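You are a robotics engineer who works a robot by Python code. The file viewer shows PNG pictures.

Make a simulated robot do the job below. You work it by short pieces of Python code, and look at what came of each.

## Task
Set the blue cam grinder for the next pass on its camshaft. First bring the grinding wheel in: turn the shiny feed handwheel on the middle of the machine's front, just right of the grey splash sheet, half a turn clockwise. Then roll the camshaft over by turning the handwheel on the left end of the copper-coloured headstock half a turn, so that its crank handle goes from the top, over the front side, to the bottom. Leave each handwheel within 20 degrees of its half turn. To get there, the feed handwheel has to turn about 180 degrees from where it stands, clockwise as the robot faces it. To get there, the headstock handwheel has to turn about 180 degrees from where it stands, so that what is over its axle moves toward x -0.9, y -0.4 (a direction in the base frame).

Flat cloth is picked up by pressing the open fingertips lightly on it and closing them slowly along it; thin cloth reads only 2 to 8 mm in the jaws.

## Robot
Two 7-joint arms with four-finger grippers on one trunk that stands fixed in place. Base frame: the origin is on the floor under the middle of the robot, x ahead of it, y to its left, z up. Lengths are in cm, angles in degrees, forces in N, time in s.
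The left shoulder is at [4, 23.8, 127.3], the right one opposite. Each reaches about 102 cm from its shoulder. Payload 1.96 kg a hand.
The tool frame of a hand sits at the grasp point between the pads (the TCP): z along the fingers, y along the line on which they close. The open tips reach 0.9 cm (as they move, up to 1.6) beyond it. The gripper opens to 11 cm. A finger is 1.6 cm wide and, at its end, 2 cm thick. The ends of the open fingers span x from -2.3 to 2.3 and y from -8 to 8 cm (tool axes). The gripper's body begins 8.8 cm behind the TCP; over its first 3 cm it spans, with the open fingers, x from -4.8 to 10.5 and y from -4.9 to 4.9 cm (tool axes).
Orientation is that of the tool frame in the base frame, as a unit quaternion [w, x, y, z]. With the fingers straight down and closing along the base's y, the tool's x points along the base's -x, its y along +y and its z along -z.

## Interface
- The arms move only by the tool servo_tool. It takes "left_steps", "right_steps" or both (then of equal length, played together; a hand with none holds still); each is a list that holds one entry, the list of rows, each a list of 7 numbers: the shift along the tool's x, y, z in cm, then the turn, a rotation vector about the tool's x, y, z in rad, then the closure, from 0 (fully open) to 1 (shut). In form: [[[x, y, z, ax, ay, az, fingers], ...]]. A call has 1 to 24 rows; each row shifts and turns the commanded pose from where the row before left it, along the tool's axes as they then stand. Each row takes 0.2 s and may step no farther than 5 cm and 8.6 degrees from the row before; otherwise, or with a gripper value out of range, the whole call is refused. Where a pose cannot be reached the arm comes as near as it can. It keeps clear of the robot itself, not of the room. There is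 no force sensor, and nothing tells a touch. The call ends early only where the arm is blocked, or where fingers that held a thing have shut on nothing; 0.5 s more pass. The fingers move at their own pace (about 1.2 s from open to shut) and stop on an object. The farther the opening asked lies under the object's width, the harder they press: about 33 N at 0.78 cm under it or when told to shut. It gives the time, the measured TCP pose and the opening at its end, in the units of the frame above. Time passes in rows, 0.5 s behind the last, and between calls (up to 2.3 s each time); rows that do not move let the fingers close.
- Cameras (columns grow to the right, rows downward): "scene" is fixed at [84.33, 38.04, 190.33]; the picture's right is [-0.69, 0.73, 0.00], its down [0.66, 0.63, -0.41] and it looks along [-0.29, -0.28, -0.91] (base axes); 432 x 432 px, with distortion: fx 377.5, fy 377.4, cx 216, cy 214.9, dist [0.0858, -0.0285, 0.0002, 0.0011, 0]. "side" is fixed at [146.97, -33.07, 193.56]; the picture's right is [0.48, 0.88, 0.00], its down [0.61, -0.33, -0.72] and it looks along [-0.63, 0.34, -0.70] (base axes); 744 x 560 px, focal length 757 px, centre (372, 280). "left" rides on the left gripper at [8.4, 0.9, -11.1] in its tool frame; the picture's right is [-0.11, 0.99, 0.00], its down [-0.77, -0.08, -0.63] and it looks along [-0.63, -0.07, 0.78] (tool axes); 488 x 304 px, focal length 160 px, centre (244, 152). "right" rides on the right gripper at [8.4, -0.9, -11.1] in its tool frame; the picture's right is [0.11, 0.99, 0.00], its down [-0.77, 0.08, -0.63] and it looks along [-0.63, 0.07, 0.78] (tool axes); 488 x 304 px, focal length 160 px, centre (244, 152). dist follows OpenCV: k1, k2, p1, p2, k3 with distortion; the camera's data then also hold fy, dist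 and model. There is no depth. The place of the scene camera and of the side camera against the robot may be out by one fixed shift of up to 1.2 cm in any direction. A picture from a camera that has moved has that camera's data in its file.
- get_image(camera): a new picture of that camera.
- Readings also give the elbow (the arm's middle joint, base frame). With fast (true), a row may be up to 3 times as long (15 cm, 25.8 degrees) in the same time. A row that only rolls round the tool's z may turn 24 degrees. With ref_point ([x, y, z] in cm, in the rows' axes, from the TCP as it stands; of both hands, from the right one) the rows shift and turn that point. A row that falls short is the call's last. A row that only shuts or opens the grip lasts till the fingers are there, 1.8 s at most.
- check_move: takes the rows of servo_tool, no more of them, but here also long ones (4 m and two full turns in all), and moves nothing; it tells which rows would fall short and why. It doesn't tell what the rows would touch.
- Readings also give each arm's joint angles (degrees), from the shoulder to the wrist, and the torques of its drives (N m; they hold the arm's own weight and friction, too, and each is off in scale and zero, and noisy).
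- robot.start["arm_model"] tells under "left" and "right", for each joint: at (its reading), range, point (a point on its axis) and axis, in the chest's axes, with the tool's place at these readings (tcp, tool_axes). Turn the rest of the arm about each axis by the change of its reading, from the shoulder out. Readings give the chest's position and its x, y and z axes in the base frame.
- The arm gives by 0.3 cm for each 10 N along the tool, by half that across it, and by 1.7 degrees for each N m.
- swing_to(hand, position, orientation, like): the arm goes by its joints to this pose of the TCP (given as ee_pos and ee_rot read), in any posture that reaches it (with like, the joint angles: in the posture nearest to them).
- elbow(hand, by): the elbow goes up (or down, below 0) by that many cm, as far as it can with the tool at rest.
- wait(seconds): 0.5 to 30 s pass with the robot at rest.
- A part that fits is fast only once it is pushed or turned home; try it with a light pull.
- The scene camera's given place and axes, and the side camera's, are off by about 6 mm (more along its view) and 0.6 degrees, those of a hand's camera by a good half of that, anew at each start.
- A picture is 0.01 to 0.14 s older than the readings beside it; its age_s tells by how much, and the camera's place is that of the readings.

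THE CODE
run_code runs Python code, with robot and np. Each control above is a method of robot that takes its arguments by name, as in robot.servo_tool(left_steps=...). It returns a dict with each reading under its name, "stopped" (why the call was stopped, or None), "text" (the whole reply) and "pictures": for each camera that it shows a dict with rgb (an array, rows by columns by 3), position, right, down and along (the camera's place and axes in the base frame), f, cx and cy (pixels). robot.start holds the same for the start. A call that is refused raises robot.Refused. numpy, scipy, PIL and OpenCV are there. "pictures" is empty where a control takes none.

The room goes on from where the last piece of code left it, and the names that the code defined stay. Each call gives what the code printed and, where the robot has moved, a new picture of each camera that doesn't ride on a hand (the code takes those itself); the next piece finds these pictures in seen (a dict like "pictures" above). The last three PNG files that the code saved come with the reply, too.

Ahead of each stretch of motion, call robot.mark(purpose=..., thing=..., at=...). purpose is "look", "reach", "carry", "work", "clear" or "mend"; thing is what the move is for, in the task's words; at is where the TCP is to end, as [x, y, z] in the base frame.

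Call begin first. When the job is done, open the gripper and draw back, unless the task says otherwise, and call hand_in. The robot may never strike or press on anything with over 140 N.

Request:
begin()

```text
The code runs in /workdir/runs/start0.
time_s: 0.0
left_ee_pos: [38.54, 22.47, 130.18]
left_ee_rot: [0.0, -0.074, 0.997, -0.001]
left_finger_gap: 11.01
left_joint angles: [109.5, 46.6, -67.9, 124.9, -112.0, 142.2, -139.9]
left_joint torques: [22.71, -3.76, 9.29, -4.2, -0.14, -0.02, 0.0]
left_elbow: [34.39, 53.96, 139.5]
right_ee_pos: [35.0, -10.08, 128.11]
right_ee_rot: [-0.001, -0.073, 0.997, 0.0]
right_finger_gap: 10.98
right_joint angles: [110.0, 29.4, -69.0, 127.9, -102.0, 127.4, -128.4]
right_joint torques: [20.04, -0.6, 8.47, -4.18, 0.09, -0.03, 0.13]
right_elbow: [41.12, -42.86, 142.03]
chest position: [0.02, 0.09, 127.36]
chest axes: [[1.0, 0.0, 0.0], [0.0, 1.0, 0.0], [0.0, 0.0, 1.0]]
at 0 s; pictures: scene, side
```

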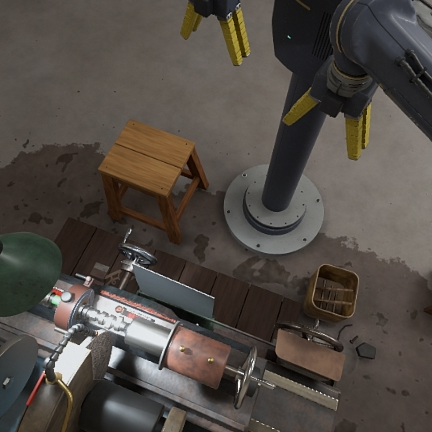

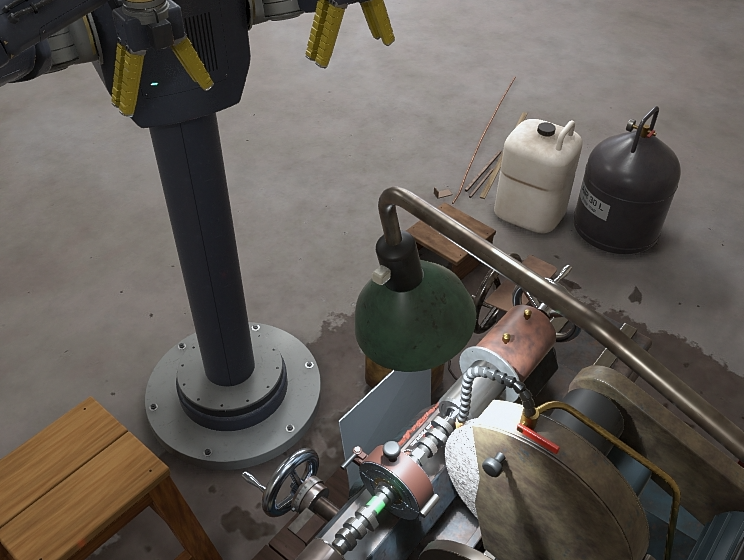

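```python
import numpy as np, cv2
from PIL import Image
print(robot.start.keys())
print(robot.start['arm_model'])
P0=robot.start['pictures']
for k,v in P0.items():
    print(k,{a:b for a,b in v.items() if a!='rgb'})
def save(img,name,box=None,s=3):
    im=Image.fromarray(np.asarray(img).astype(np.uint8))
    if box: im=im.crop(box)
    im=im.resize((im.width*s,im.height*s),Image.LANCZOS)
    im.save(name)
save(P0['scene']['rgb'],'scene.png',(0,200,432,432),4)
l=robot.get_image(camera='left'); r=robot.get_image(camera='right')
print(l.keys())
L0=l['pictures']['left']; R0=r['pictures']['right']
save(L0['rgb'],'l.png',None,3); save(R0['rgb'],'r.png',None,3)
for v in (L0,R0): print({a:b for a,b in v.items() if a!='rgb'})
```

```text
dict_keys(['stopped', 'text', 'time_s', 'left_ee_pos', 'left_ee_rot', 'left_finger_gap', 'left_joint angles', 'left_joint torques', 'left_elbow', 'right_ee_pos', 'right_ee_rot', 'right_finger_gap', 'right_joint angles', 'right_joint torques', 'right_elbow', 'chest position', 'chest axes', 'pictures', 'arm_model'])
{'left': {'at': [109.52, 46.57, -67.92, 124.94, -111.98, 142.22, -139.92], 'range': [[-66.0, 170.0], [-23.0, 147.0], [-147.0, 147.0], [2.0, 144.0], [-164.0, 164.0], [-164.0, 164.0], [-172.0, 172.0]], 'point': [[4.0, 16.11, 0.0], [4.0, 23.83, 0.0], [12.6, 33.47, 3.05], [34.36, 53.86, 12.08], [37.58, 44.31, 17.58], [38.65, 22.4, 25.59], [38.65, 22.39, 20.09]], 'axis': [[0.0, -1.0, 0.0], [-0.3342, 0.0, 0.9425], [-0.648, -0.7262, -0.2297], [0.567, -0.2585, -0.7821], [-0.0458, 0.9381, -0.3432], [0.4538, 0.738, 0.4994], [0.0004, 0.0008, 1.0]], 'slides': [False, False, False, False, False, False, False], 'tcp': [38.64, 22.38, 2.81], 'tool_axes': [[-0.989, -0.1476, 0.0005], [-0.1476, 0.989, -0.0007], [-0.0004, -0.0008, -1.0]]}, 'right': {'at':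 [110.0, 29.44, -69.0, 127.91, -101.97, 127.44, -128.45], 'range': [[-66.0, 170.0], [-23.0, 147.0], [-147.0, 147.0], [2.0, 144.0], [-164.0, 164.0], [-164.0, 164.0], [-172.0, 172.0]], 'point': [[4.0, -16.11, 0.0], [4.0, -23.83, 0.0], [14.86, -30.36, 3.95], [41.23, -42.89, 14.82], [41.15, -32.15, 18.87], [35.09, -10.12, 23.69], [35.09, -10.11, 18.19]], 'axis': [[0.0, -1.0, 0.0], [0.3421, 0.0, -0.9397], [0.8183, -0.4915, 0.2979], [-0.4849, -0.3121, 0.817], [-0.2593, 0.9435, 0.2066], [-0.7501, 0.4334, -0.4995], [-0.0004, 0.0008, -1.0]], 'slides': [False, False, False, False, False, False, False], 'tcp': [35.08, -10.1, 0.91], 'tool_axes': [[-0.9892, -0.1469, 0.0003], [-0.1469, 0.9892, 0.0008], [-0.0004, 0.0008, -1.0]]}}
scene {'position': array([ 84.33,  38.04, 190.33]), 'right': array([-0.6869,  0.7268,  0.    ]), 'down': array([ 0.6643,  0.6279, -0.4056]), 'along': array([-0.2947, -0.2786, -0.9141]), 'f': 377.5, 'cx': 216.0, 'cy': 214.9, 'fy': 377.4, 'dist': array([ 0.0858, -0.0285,  0.0002,  0.0011,  0.    ]), 'model': 'radial', 'age_s': 0.101}
right {'position': array([ 26.85, -12.15, 139.16]), 'right': array([-0.2519,  0.9678,  0.0016]), 'down': array([0.7516, 0.1946, 0.6304]), 'along': array([ 0.6098,  0.16  , -0.7763]), 'f': 159.9, 'cx': 244.0, 'cy': 152.0, 'age_s': 0.035}
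left {'position': array([ 30.15,  22.23, 141.18]), 'right': array([-0.0413,  0.9991, -0.002 ]), 'down': array([0.7764, 0.0333, 0.6293]), 'along': array([ 0.6289,  0.0244, -0.7771]), 'f': 159.9, 'cx': 244.0, 'cy': 152.0, 'age_s': 0.019}
side {'position': array([146.97, -33.07, 193.56]), 'right': array([0.4759, 0.8795, 0.    ]), 'down': array([ 0.6131, -0.3317, -0.717 ]), 'along': array([-0.6306,  0.3412, -0.6971]), 'f': 756.7, 'cx': 372.0, 'cy': 280.0, 'age_s': 0.057}
dict_keys(['stopped', 'text', 'taken', 'pictures'])
{'position': array([ 30.15,  22.23, 141.18]), 'right': array([-0.0413,  0.9991, -0.002 ]), 'down': array([0.7764, 0.0333, 0.6293]), 'along': array([ 0.6289,  0.0244, -0.7771]), 'f': 159.9, 'cx': 244.0, 'cy': 152.0, 'age_s': 0.019}
{'position': array([ 26.85, -12.15, 139.16]), 'right': array([-0.2519,  0.9678,  0.0016]), 'down': array([0.7516, 0.1946, 0.6304]), 'along': array([ 0.6098,  0.16  , -0.7763]), 'f': 159.9, 'cx': 244.0, 'cy': 152.0, 'age_s': 0.035}
at 0 s; pictures: scene.png, l.png, r.png
```

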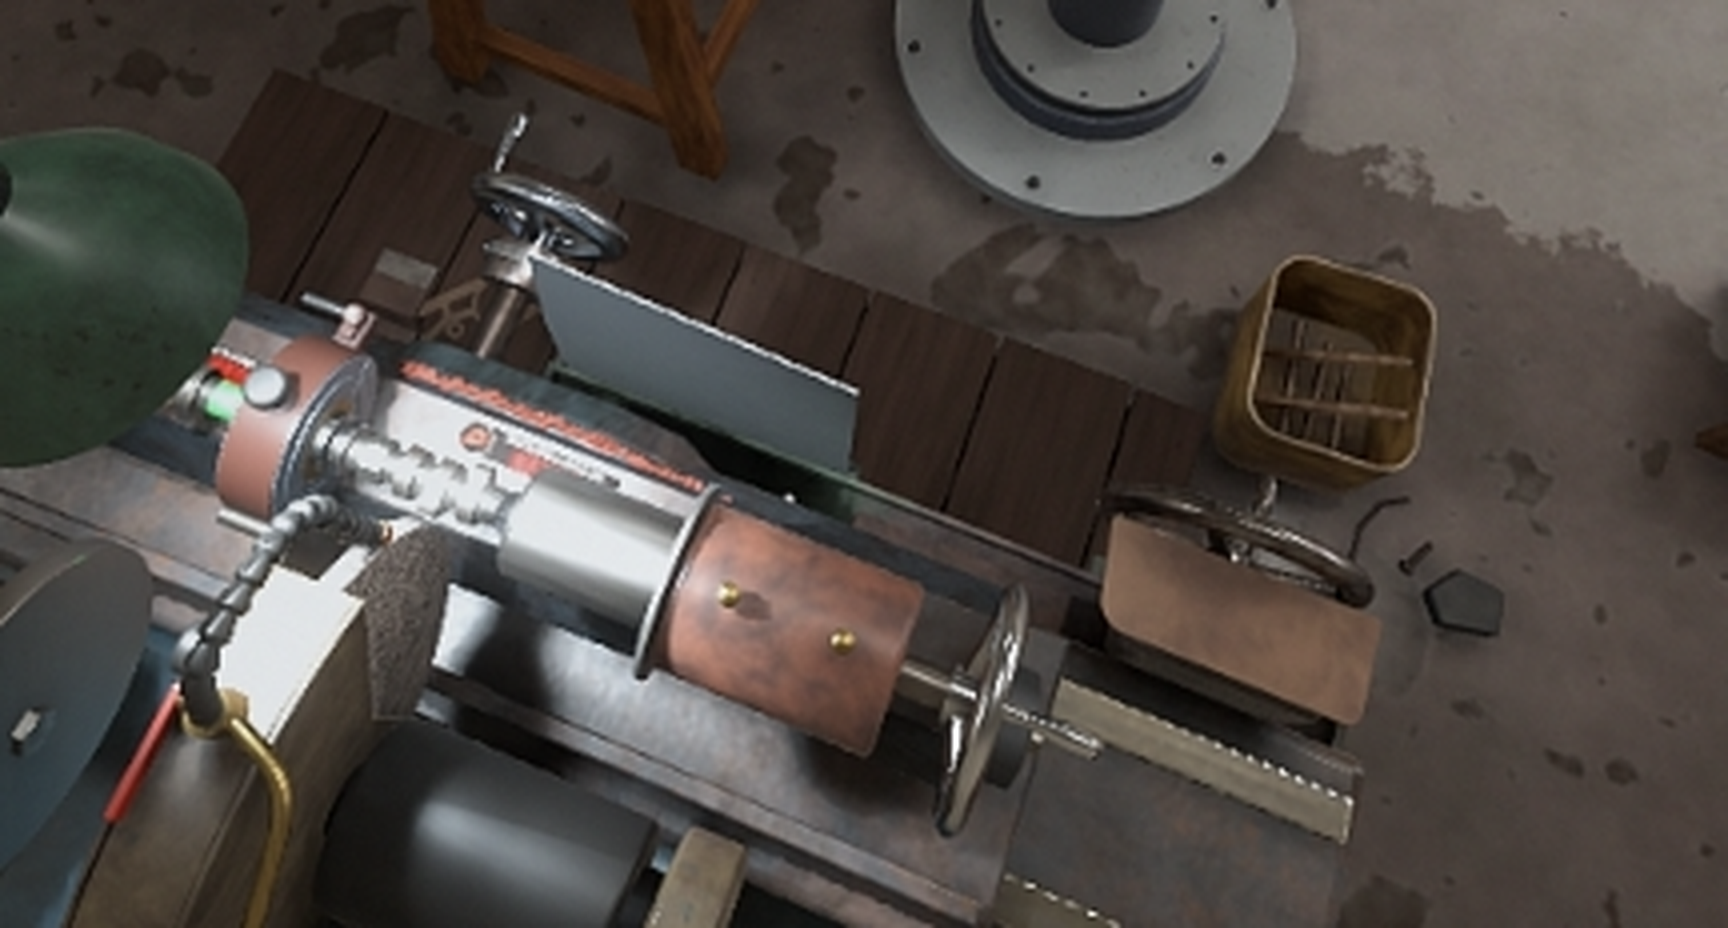

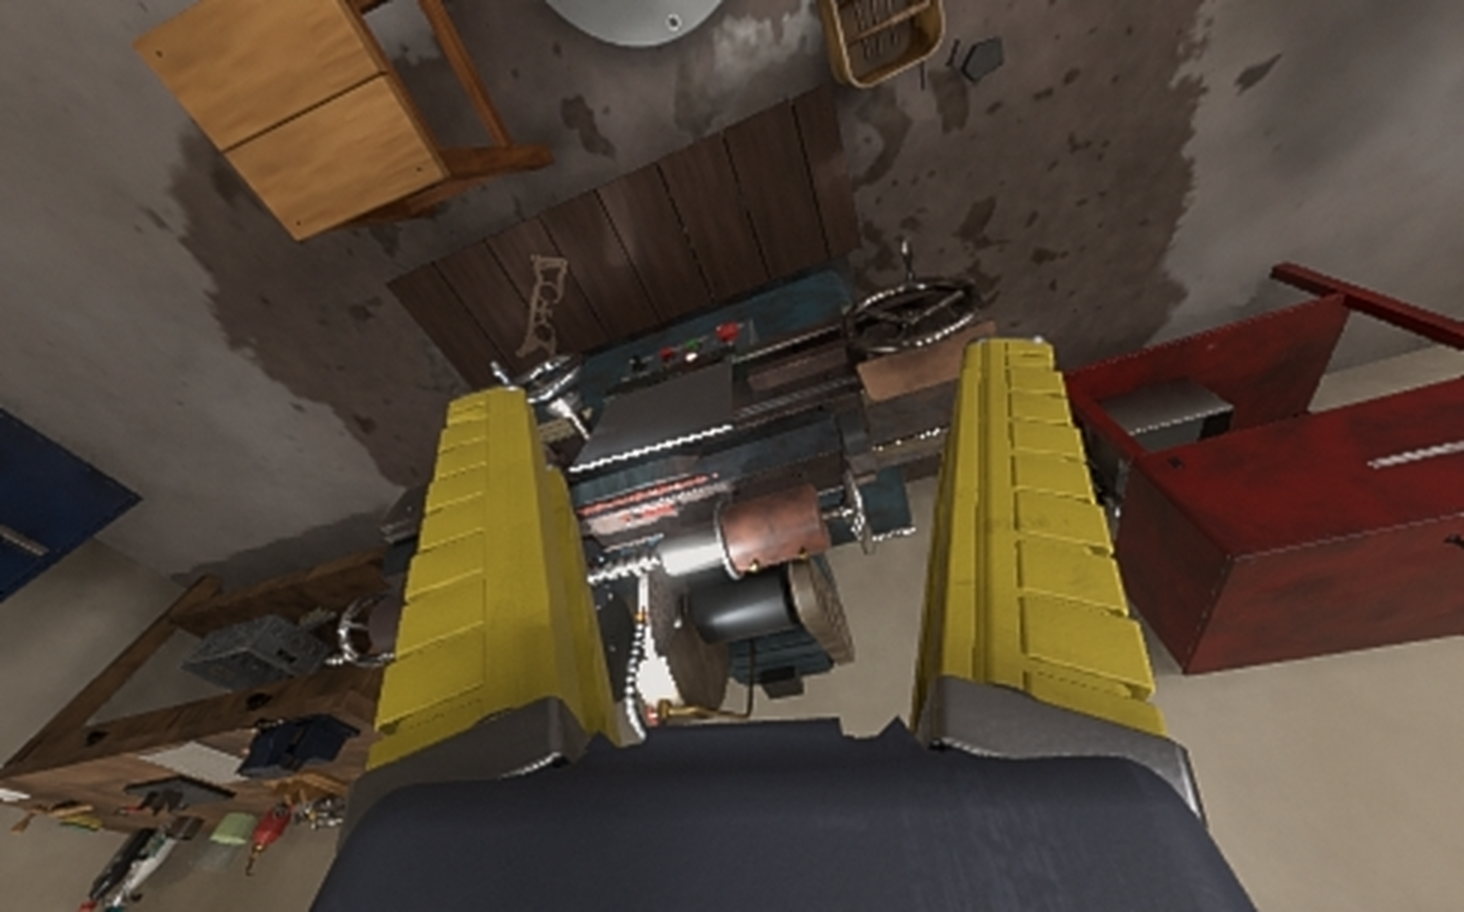

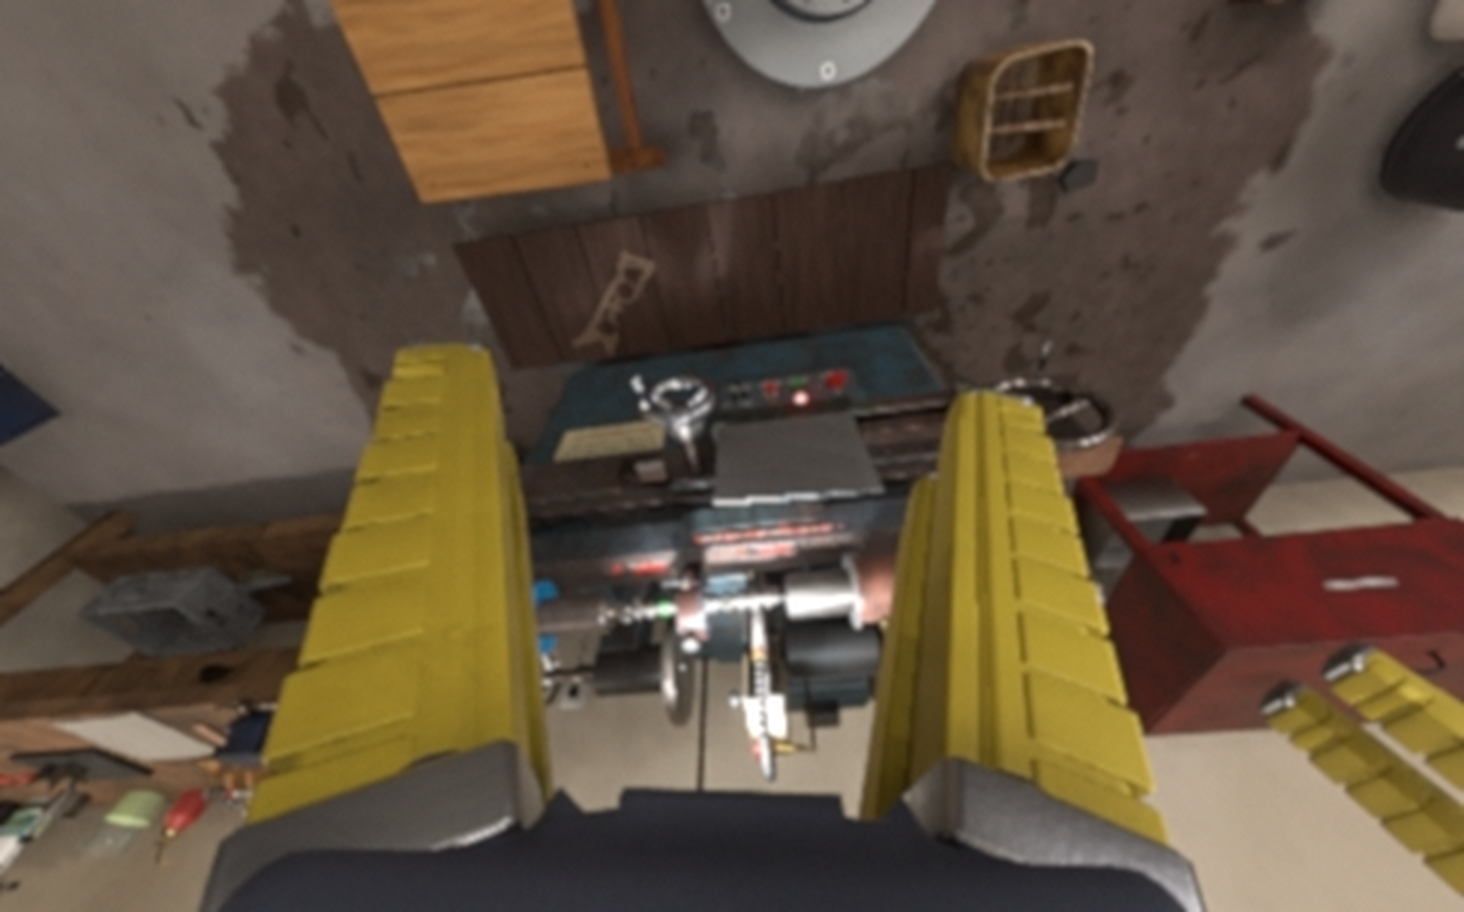

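```python
from PIL import ImageDraw
def crop(pic,name,box,s=8,grid=10,marks=(),gamma=1.0):
    a=np.asarray(pic['rgb']).astype(np.float32)/255
    a=(a**gamma*255).astype(np.uint8)
    im=Image.fromarray(a).crop(box)
    im=im.resize((im.width*s,im.height*s),Image.BICUBIC)
    d=ImageDraw.Draw(im)
    # coords: pixel centre = integer + .5 (continuous)
    if grid:
        for x in range((box[0]//grid+1)*grid,box[2],grid):
            d.line([((x-box[0])*s,0),((x-box[0])*s,8)],fill=(255,255,0)); d.text(((x-box[0])*s+2,8),str(x),fill=(255,255,0))
        for y in range((box[1]//grid+1)*grid,box[3],grid):
            d.line([(0,(y-box[1])*s),(8,(y-box[1])*s)],fill=(255,255,0)); d.text((10,(y-box[1])*s-5),str(y),fill=(255,255,0))
    for m in marks:
        pts,col=m
        for p in np.atleast_2d(pts):
            x=(p[0]-box[0])*s;y=(p[1]-box[1])*s
            d.ellipse([x-1.5,y-1.5,x+1.5,y+1.5],fill=col)
    im.save(name); return im
crop(P0['scene'],'a.png',(105,215,175,295),14)
crop(P0['side'],'b.png',(230,430,360,540),10)
crop(P0['side'],'c.png',(460,240,600,370),9)
```

```text
at 0 s; pictures: a.png, b.png, c.png
```

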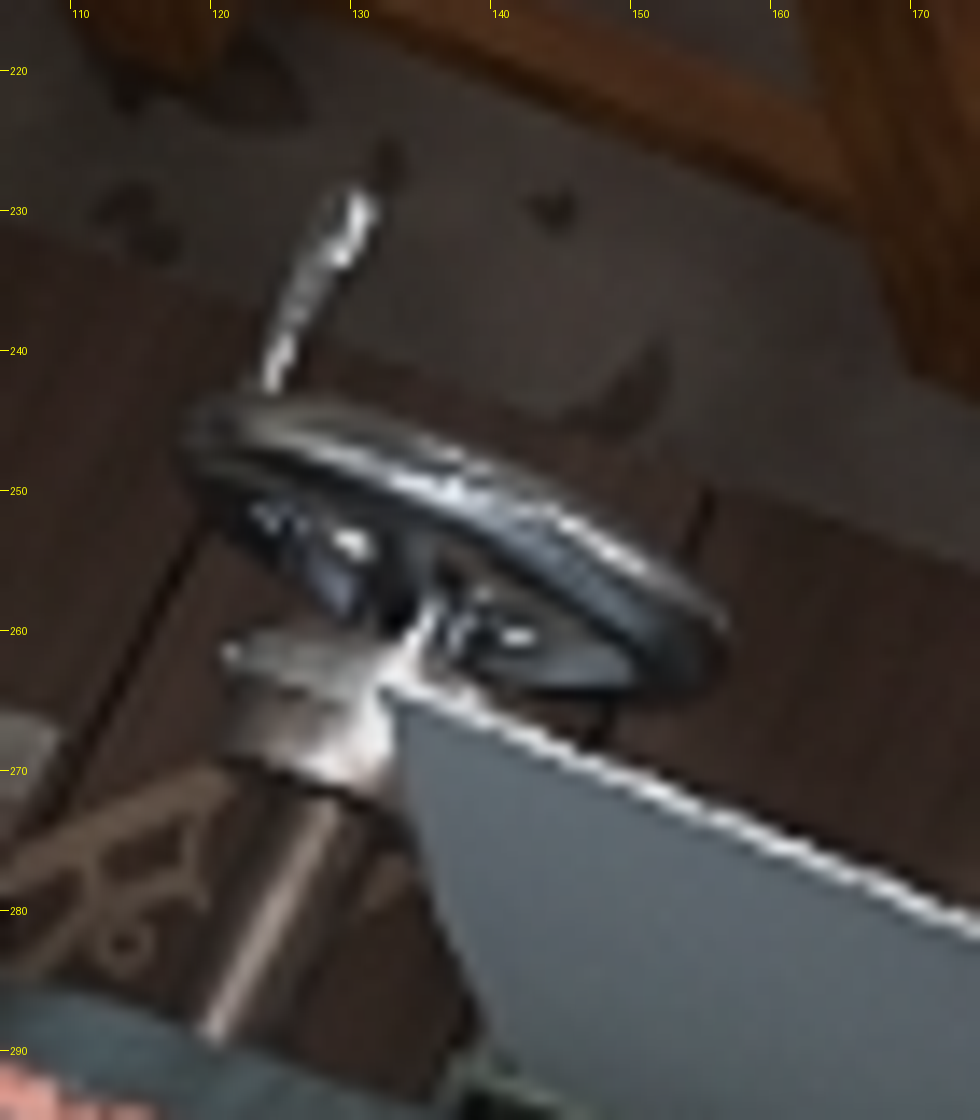

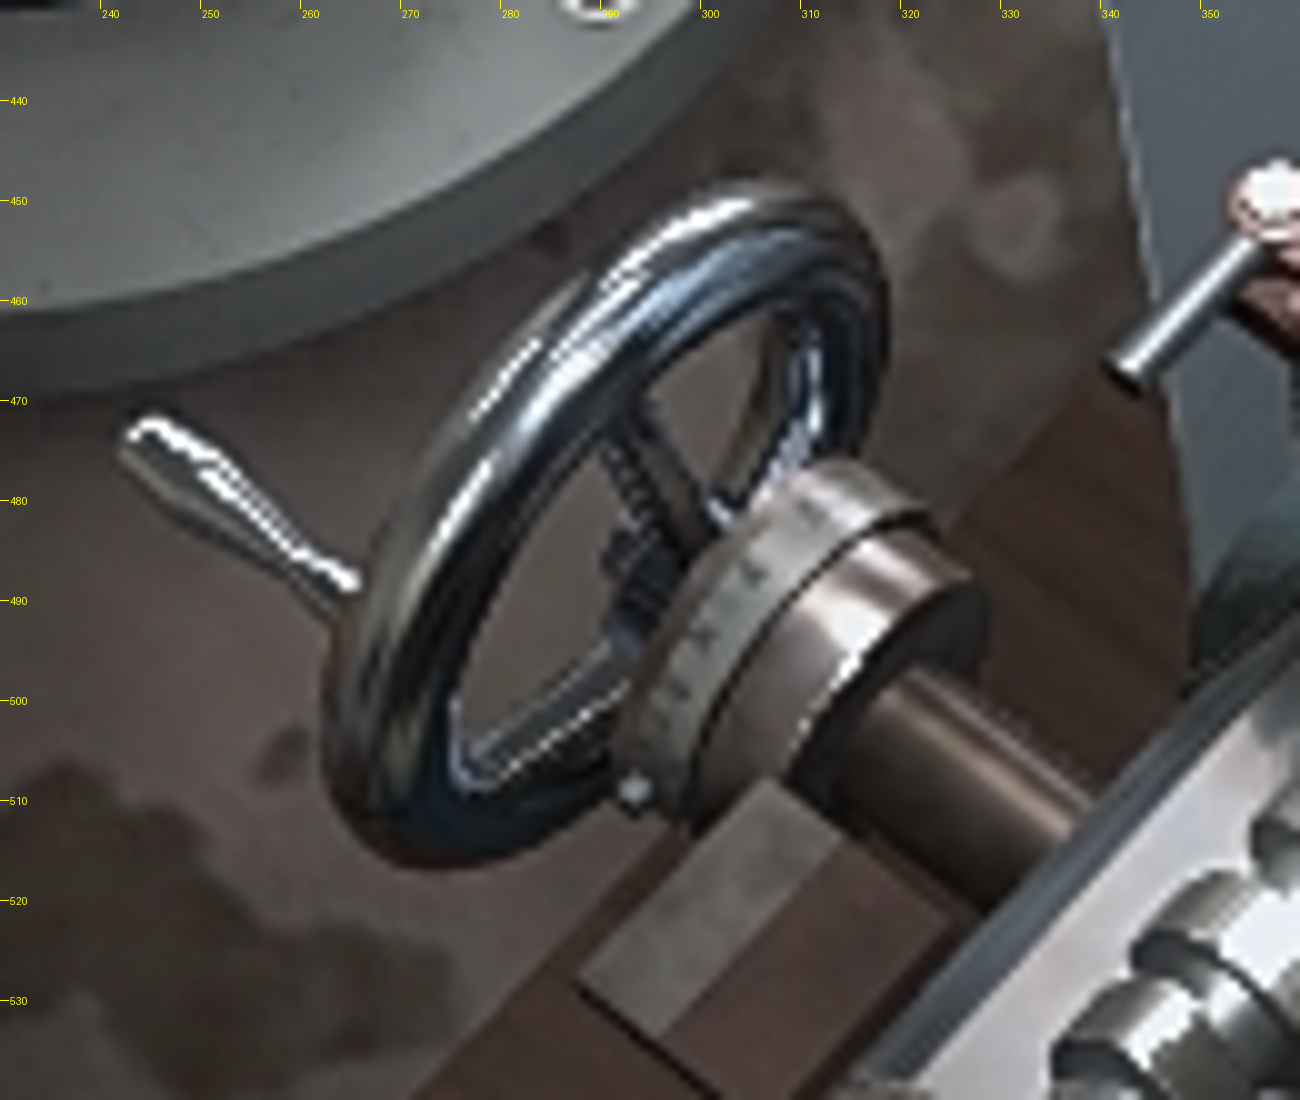

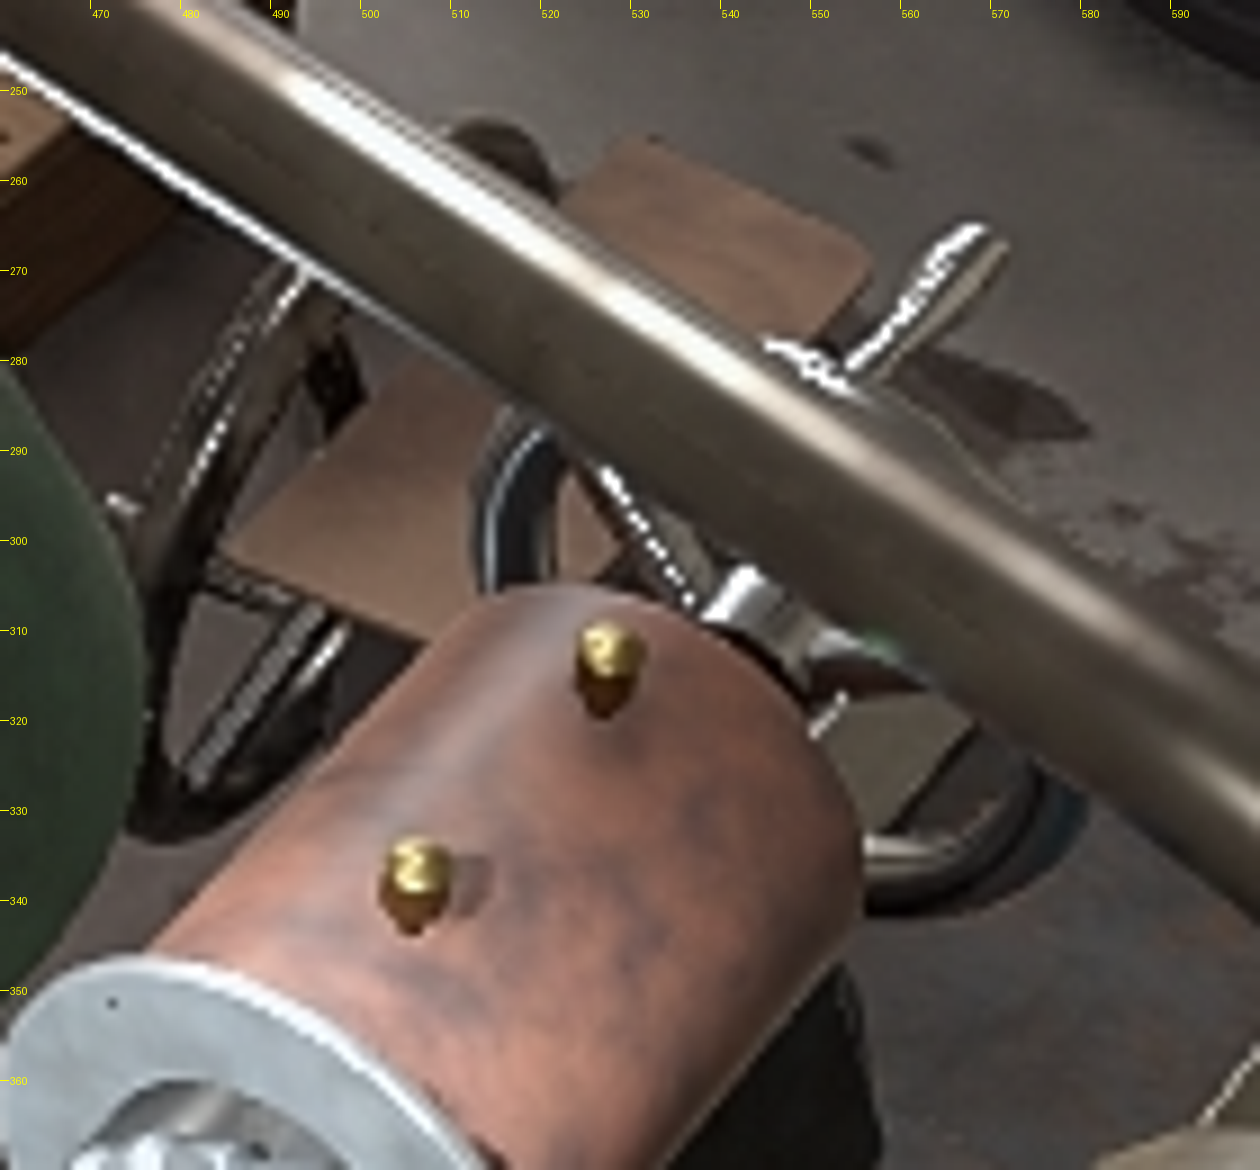

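```python
crop(P0['scene'],'a.png',(170,335,290,420),11)
crop(L0,'b.png',(230,140,320,200),14)
crop(R0,'c.png',(195,110,255,175),16)
```

```text
at 0 s; pictures: a.png, b.png, c.png
```

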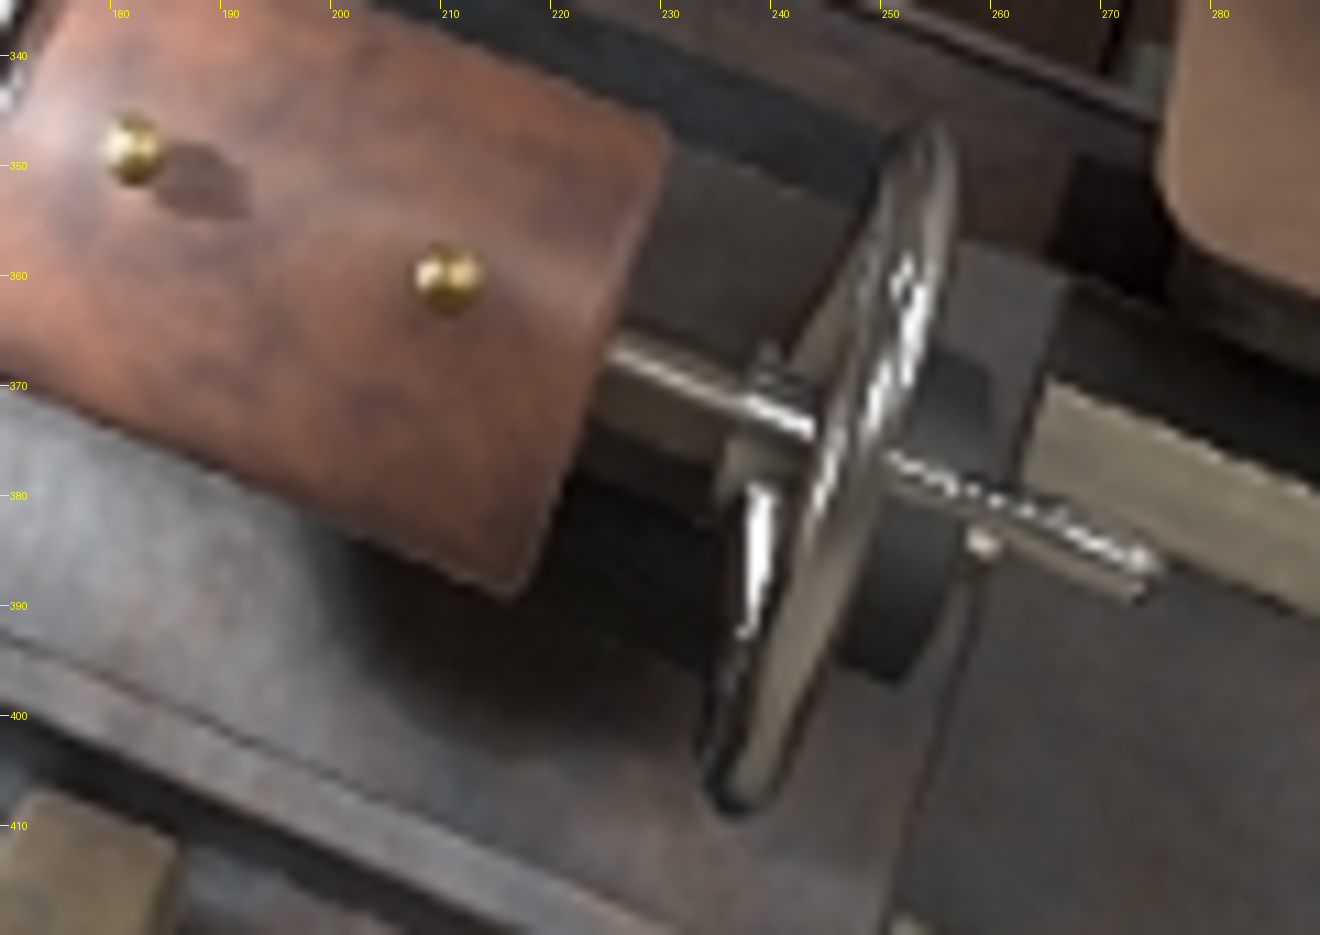

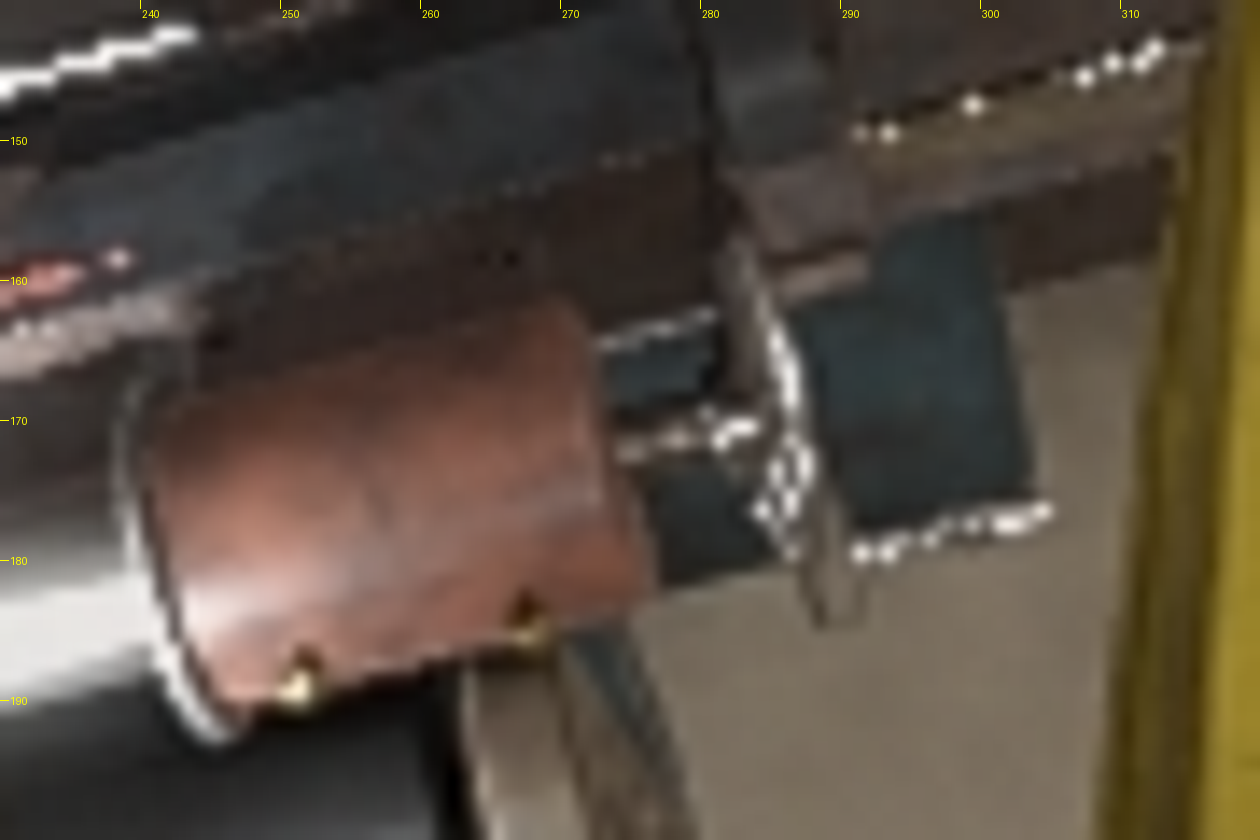

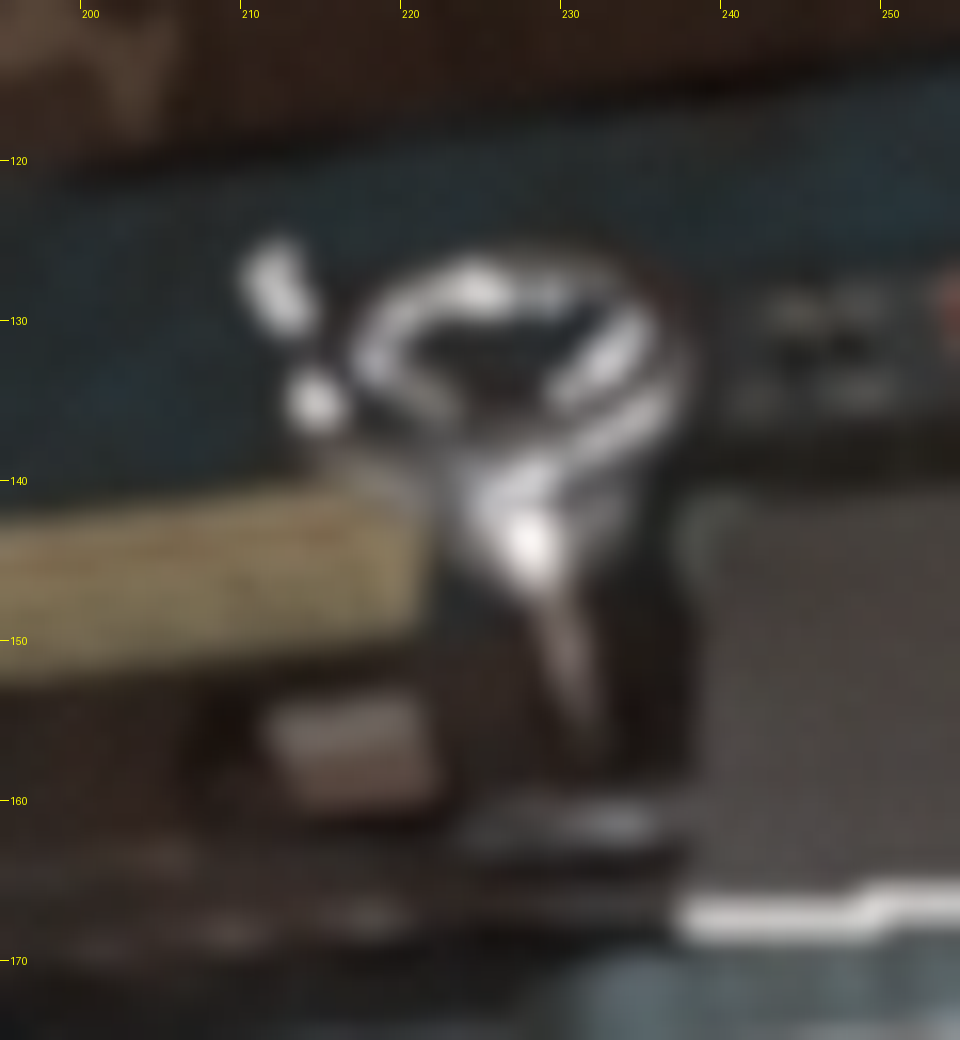

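```python
from scipy.optimize import least_squares
from scipy.spatial.transform import Rotation as Rot
def proj(c,X):
    X=np.atleast_2d(X)-c['position']
    x=X@c['right']/(X@c['along']); y=X@c['down']/(X@c['along'])
    if 'dist' in c:
        k1,k2,p1,p2,k3=c['dist']; r2=x*x+y*y; f=1+k1*r2+k2*r2*r2+k3*r2**3
        x,y=x*f+2*p1*x*y+p2*(r2+2*x*x), y*f+p1*(r2+2*y*y)+2*p2*x*y
    return np.stack([c['cx']+c['f']*x,c['cy']+c.get('fy',c['f'])*y],1)
def ray(c,uv):
    x=(uv[0]-c['cx'])/c['f']; y=(uv[1]-c['cy'])/c.get('fy',c['f'])
    if 'dist' in c:
        p=cv2.undistortPoints(np.array([[[x,y]]],float),np.eye(3),np.array(c['dist']))[0,0]; x,y=p
    d=c['right']*x+c['down']*y+c['along']; return d/np.linalg.norm(d)
def tri(obs,name=''):
    A=np.zeros((3,3));b=np.zeros(3)
    for c,uv in obs:
        d=ray(c,uv);M=np.eye(3)-np.outer(d,d);A+=M;b+=M@c['position']
    X=np.linalg.solve(A,b)
    res=[np.round(proj(c,X)[0]-uv,1).tolist() for c,uv in obs]
    print(name,np.round(X,2),res); return X
SC=P0['scene'];SD=P0['side']
ft=tri([(SC,(130.3,229)),(SD,(243.5,473.5))],'feed tip')
ft2=tri([(SC,(130.3,229)),(SD,(243.5,473.5)),(R0,(211.5,126)),(L0,(164.5,121))],'feed tip')
fb=tri([(SC,(123.5,244)),(SD,(265,490.5))],'feed base')
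fc=tri([(SC,(137.5,254)),(SD,(290.5,482.5))],'feed centre')
fc2=tri([(SC,(137.5,254)),(SD,(290.5,482.5)),(R0,(226.3,133.8))],'feed centre')
ht=tri([(SC,(274.5,387.5)),(SD,(570,266))],'head tip')
ht2=tri([(SC,(274.5,387.5)),(SD,(570,266)),(L0,(305,177.3))],'head tip')
hb=tri([(SC,(250,378)),(SD,(555,282))],'head base')
hc=tri([(SC,(245.5,377.7)),(SD,(546.5,310))],'head centre')
hc2=tri([(SC,(245.5,377.7)),(SD,(546.5,310)),(L0,(285.5,168))],'head centre')
o1=tri([(SC,(182.3,348.7)),(SD,(506.3,336.5))],'oil1')
o2=tri([(SC,(210.7,360.3)),(SD,(527.5,312.5))],'oil2')
o1b=tri([(SC,(182.3,348.7)),(SD,(506.3,336.5)),(L0,(251.5,189))],'oil1')
o2b=tri([(SC,(210.7,360.3)),(SD,(527.5,312.5)),(L0,(268,185))],'oil2')
s1=tri([(SC,(132,264)),(SD,(339.5,420)),(R0,(237.5,167.5))],'sheet right top')
s2=tri([(SC,(214.5,298)),(L0,(244,142.5)),(R0,(294,163))],'sheet left top')
print(s2-s1,o2-o1,ft-fb,ht-hb)
```

```text
feed tip [ 68.81 -17.49  68.51] [[0.1, -1.9], [3.1, 1.7]]
feed tip [ 69.5  -17.09  69.38] [[-1.2, -0.8], [5.9, 1.2], [1.0, 0.0], [-2.4, -1.0]]
feed base [ 73.93 -15.21  68.22] [[0.1, -2.2], [3.7, 1.9]]
feed centre [ 72.93 -10.    65.5 ] [[0.1, -1.8], [2.9, 1.5]]
feed centre [73.48 -9.75 66.83] [[-1.4, -1.4], [4.8, -0.5], [-0.3, -0.8]]
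head tip [75.59 47.25 98.79] [[-0.1, -2.2], [2.4, 0.6]]
head tip [75.65 47.33 99.07] [[0.2, -1.7], [3.2, -0.5], [-0.9, -0.4]]
head base [77.81 42.13 98.95] [[-0.1, -2.7], [2.9, 0.8]]
head centre [77.97 41.6  92.06] [[-0.0, -2.9], [3.3, 0.9]]
head centre [77.94 41.73 92.06] [[0.4, -2.6], [3.7, 0.5], [-0.5, -0.1]]
oil1 [83.92 27.07 98.45] [[0.1, -2.1], [2.5, 0.8]]
oil2 [81.23 33.46 98.57] [[0.1, -2.2], [2.6, 0.8]]
oil1 [84.02 27.2  98.78] [[0.0, -1.5], [3.8, -0.4], [-0.8, -0.4]]
oil2 [81.26 33.66 98.75] [[0.6, -1.5], [3.7, -0.3], [-1.0, -0.3]]
sheet right top [77.94 -1.43 86.13] [[-1.2, -2.7], [3.1, 1.8], [0.9, -0.3]]
sheet left top [69.41 23.17 85.8 ] [[-0.5, 1.2], [-1.4, -0.7], [1.2, 0.4]]
[-8.5299011  24.59965637 -0.32946222] [-2.6912218   6.39034108  0.12445906] [-5.11666503 -2.27713486  0.29522692] [-2.22094852  5.11540425 -0.15179539]
at 0 s; pictures: none, as the robot has not moved
```

```python
crop(SD,'a.png',(90,0,410,130),5,20,gamma=0.7)
crop(SC,'b.png',(170,0,390,170),7,10,gamma=0.7)
crop(R0,'c.png',(400,200,488,304),10,10,gamma=0.8)
```

```text
at 0 s; pictures: a.png, b.png, c.png
```

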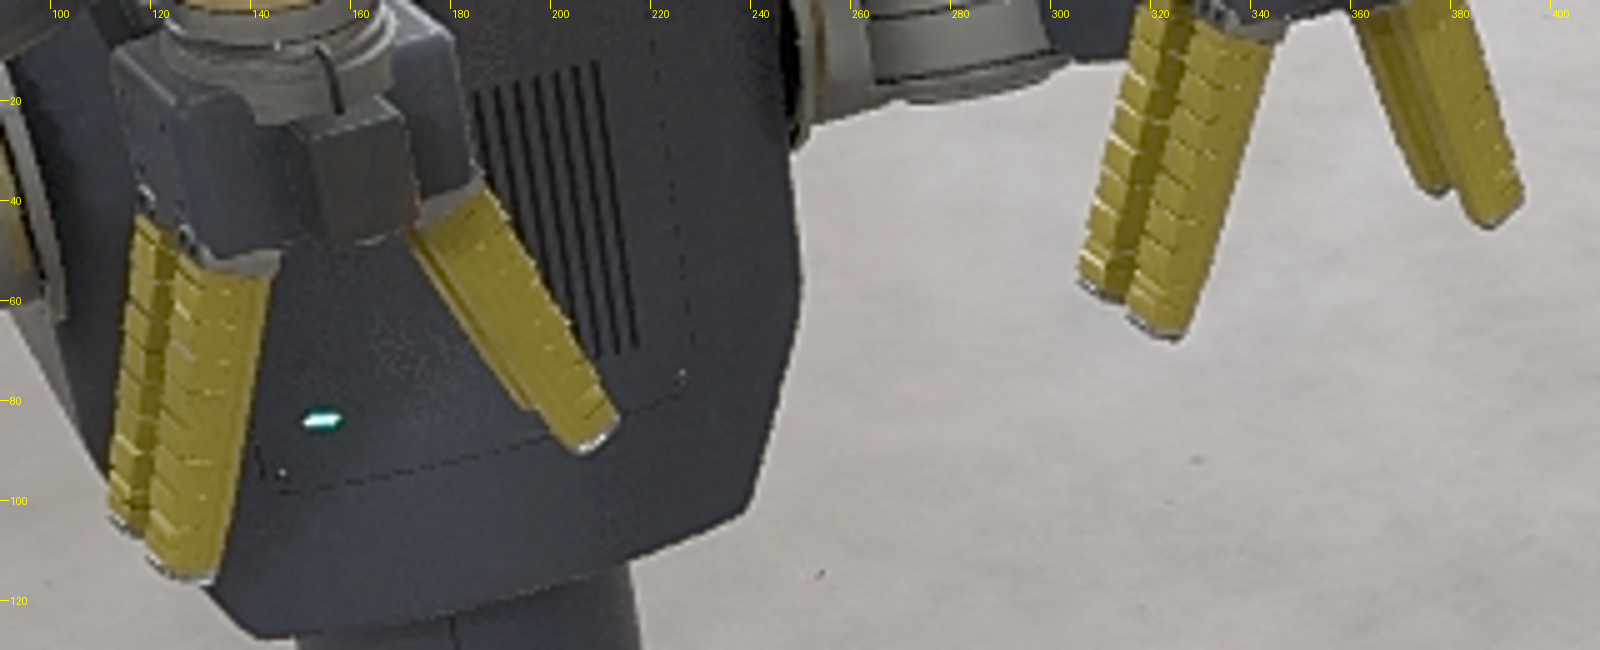

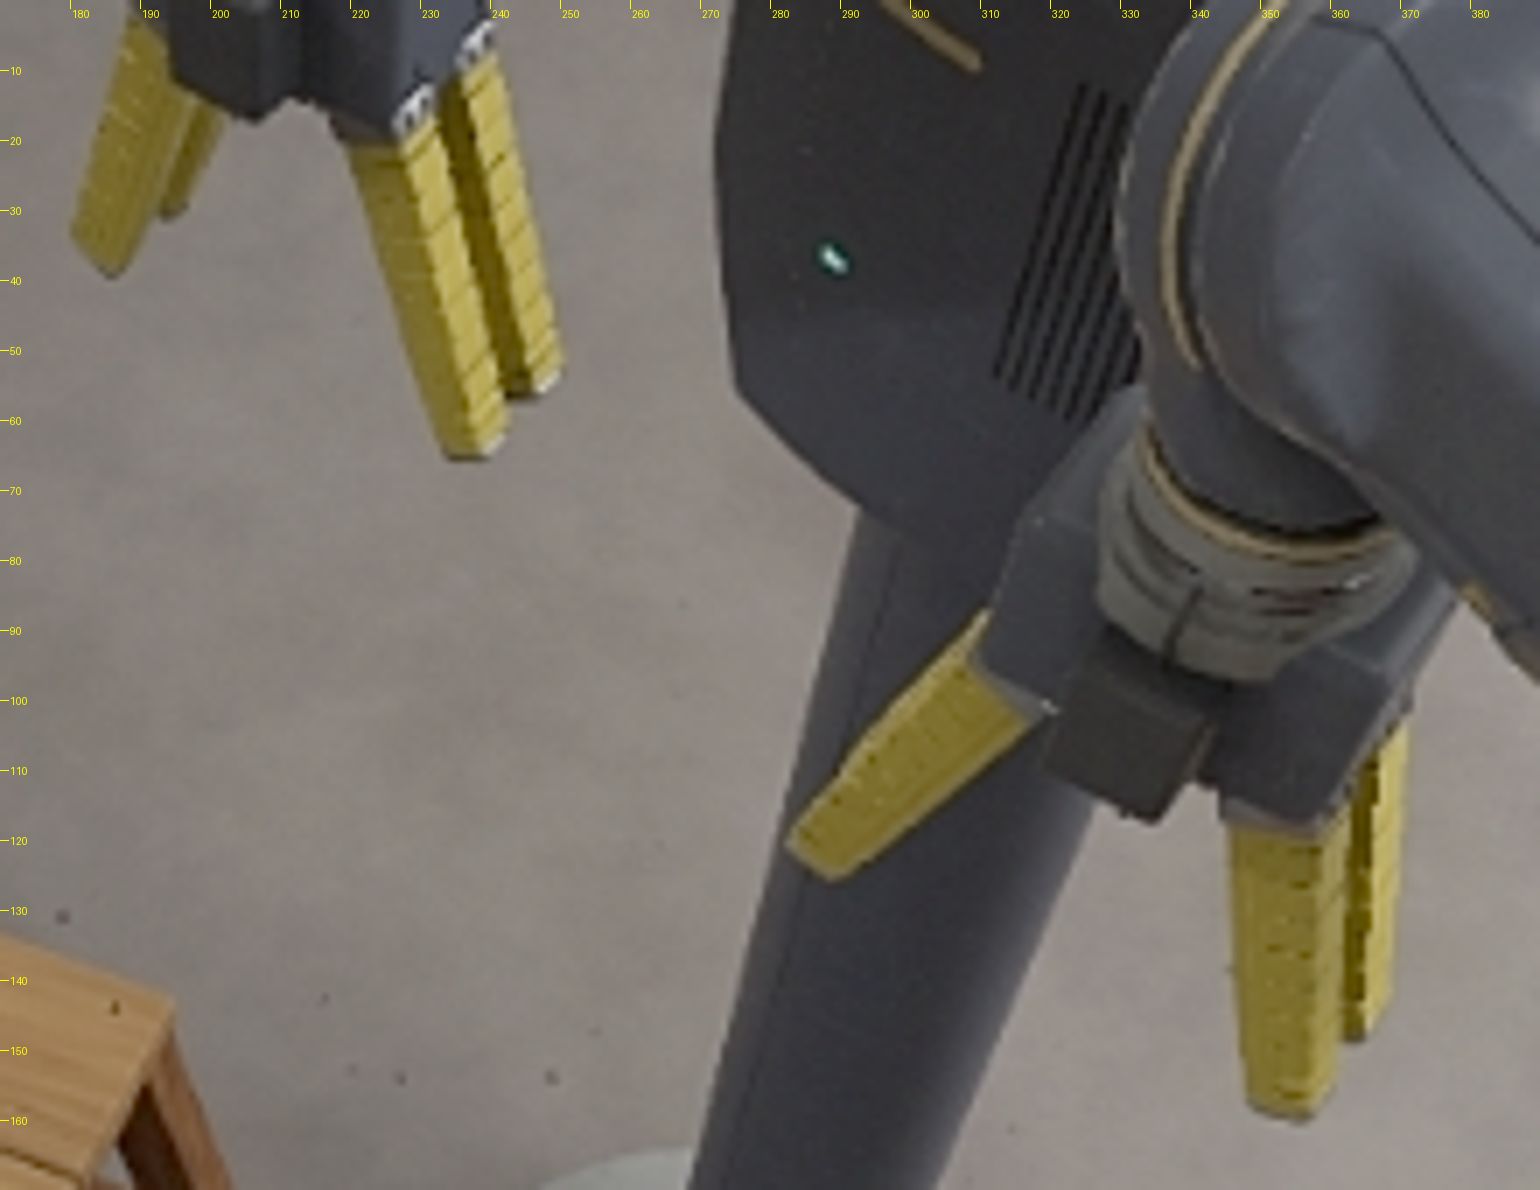

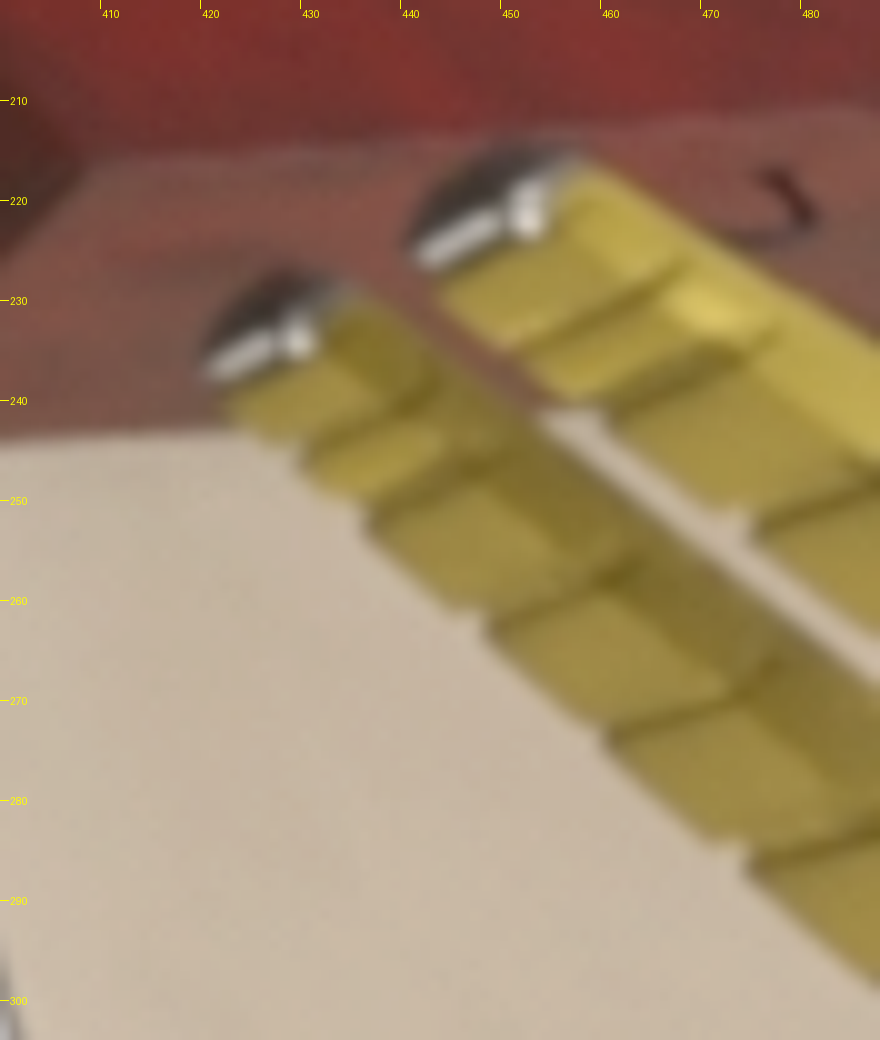

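```python
crop(SD,'a.png',(0,300,340,560),5,20,gamma=0.7)
crop(SC,'b.png',(90,110,370,330),6,10,gamma=0.7)
crop(R0,'c.png',(100,0,380,150),6,10,gamma=0.8)
```

```text
at 0 s; pictures: a.png, b.png, c.png
```

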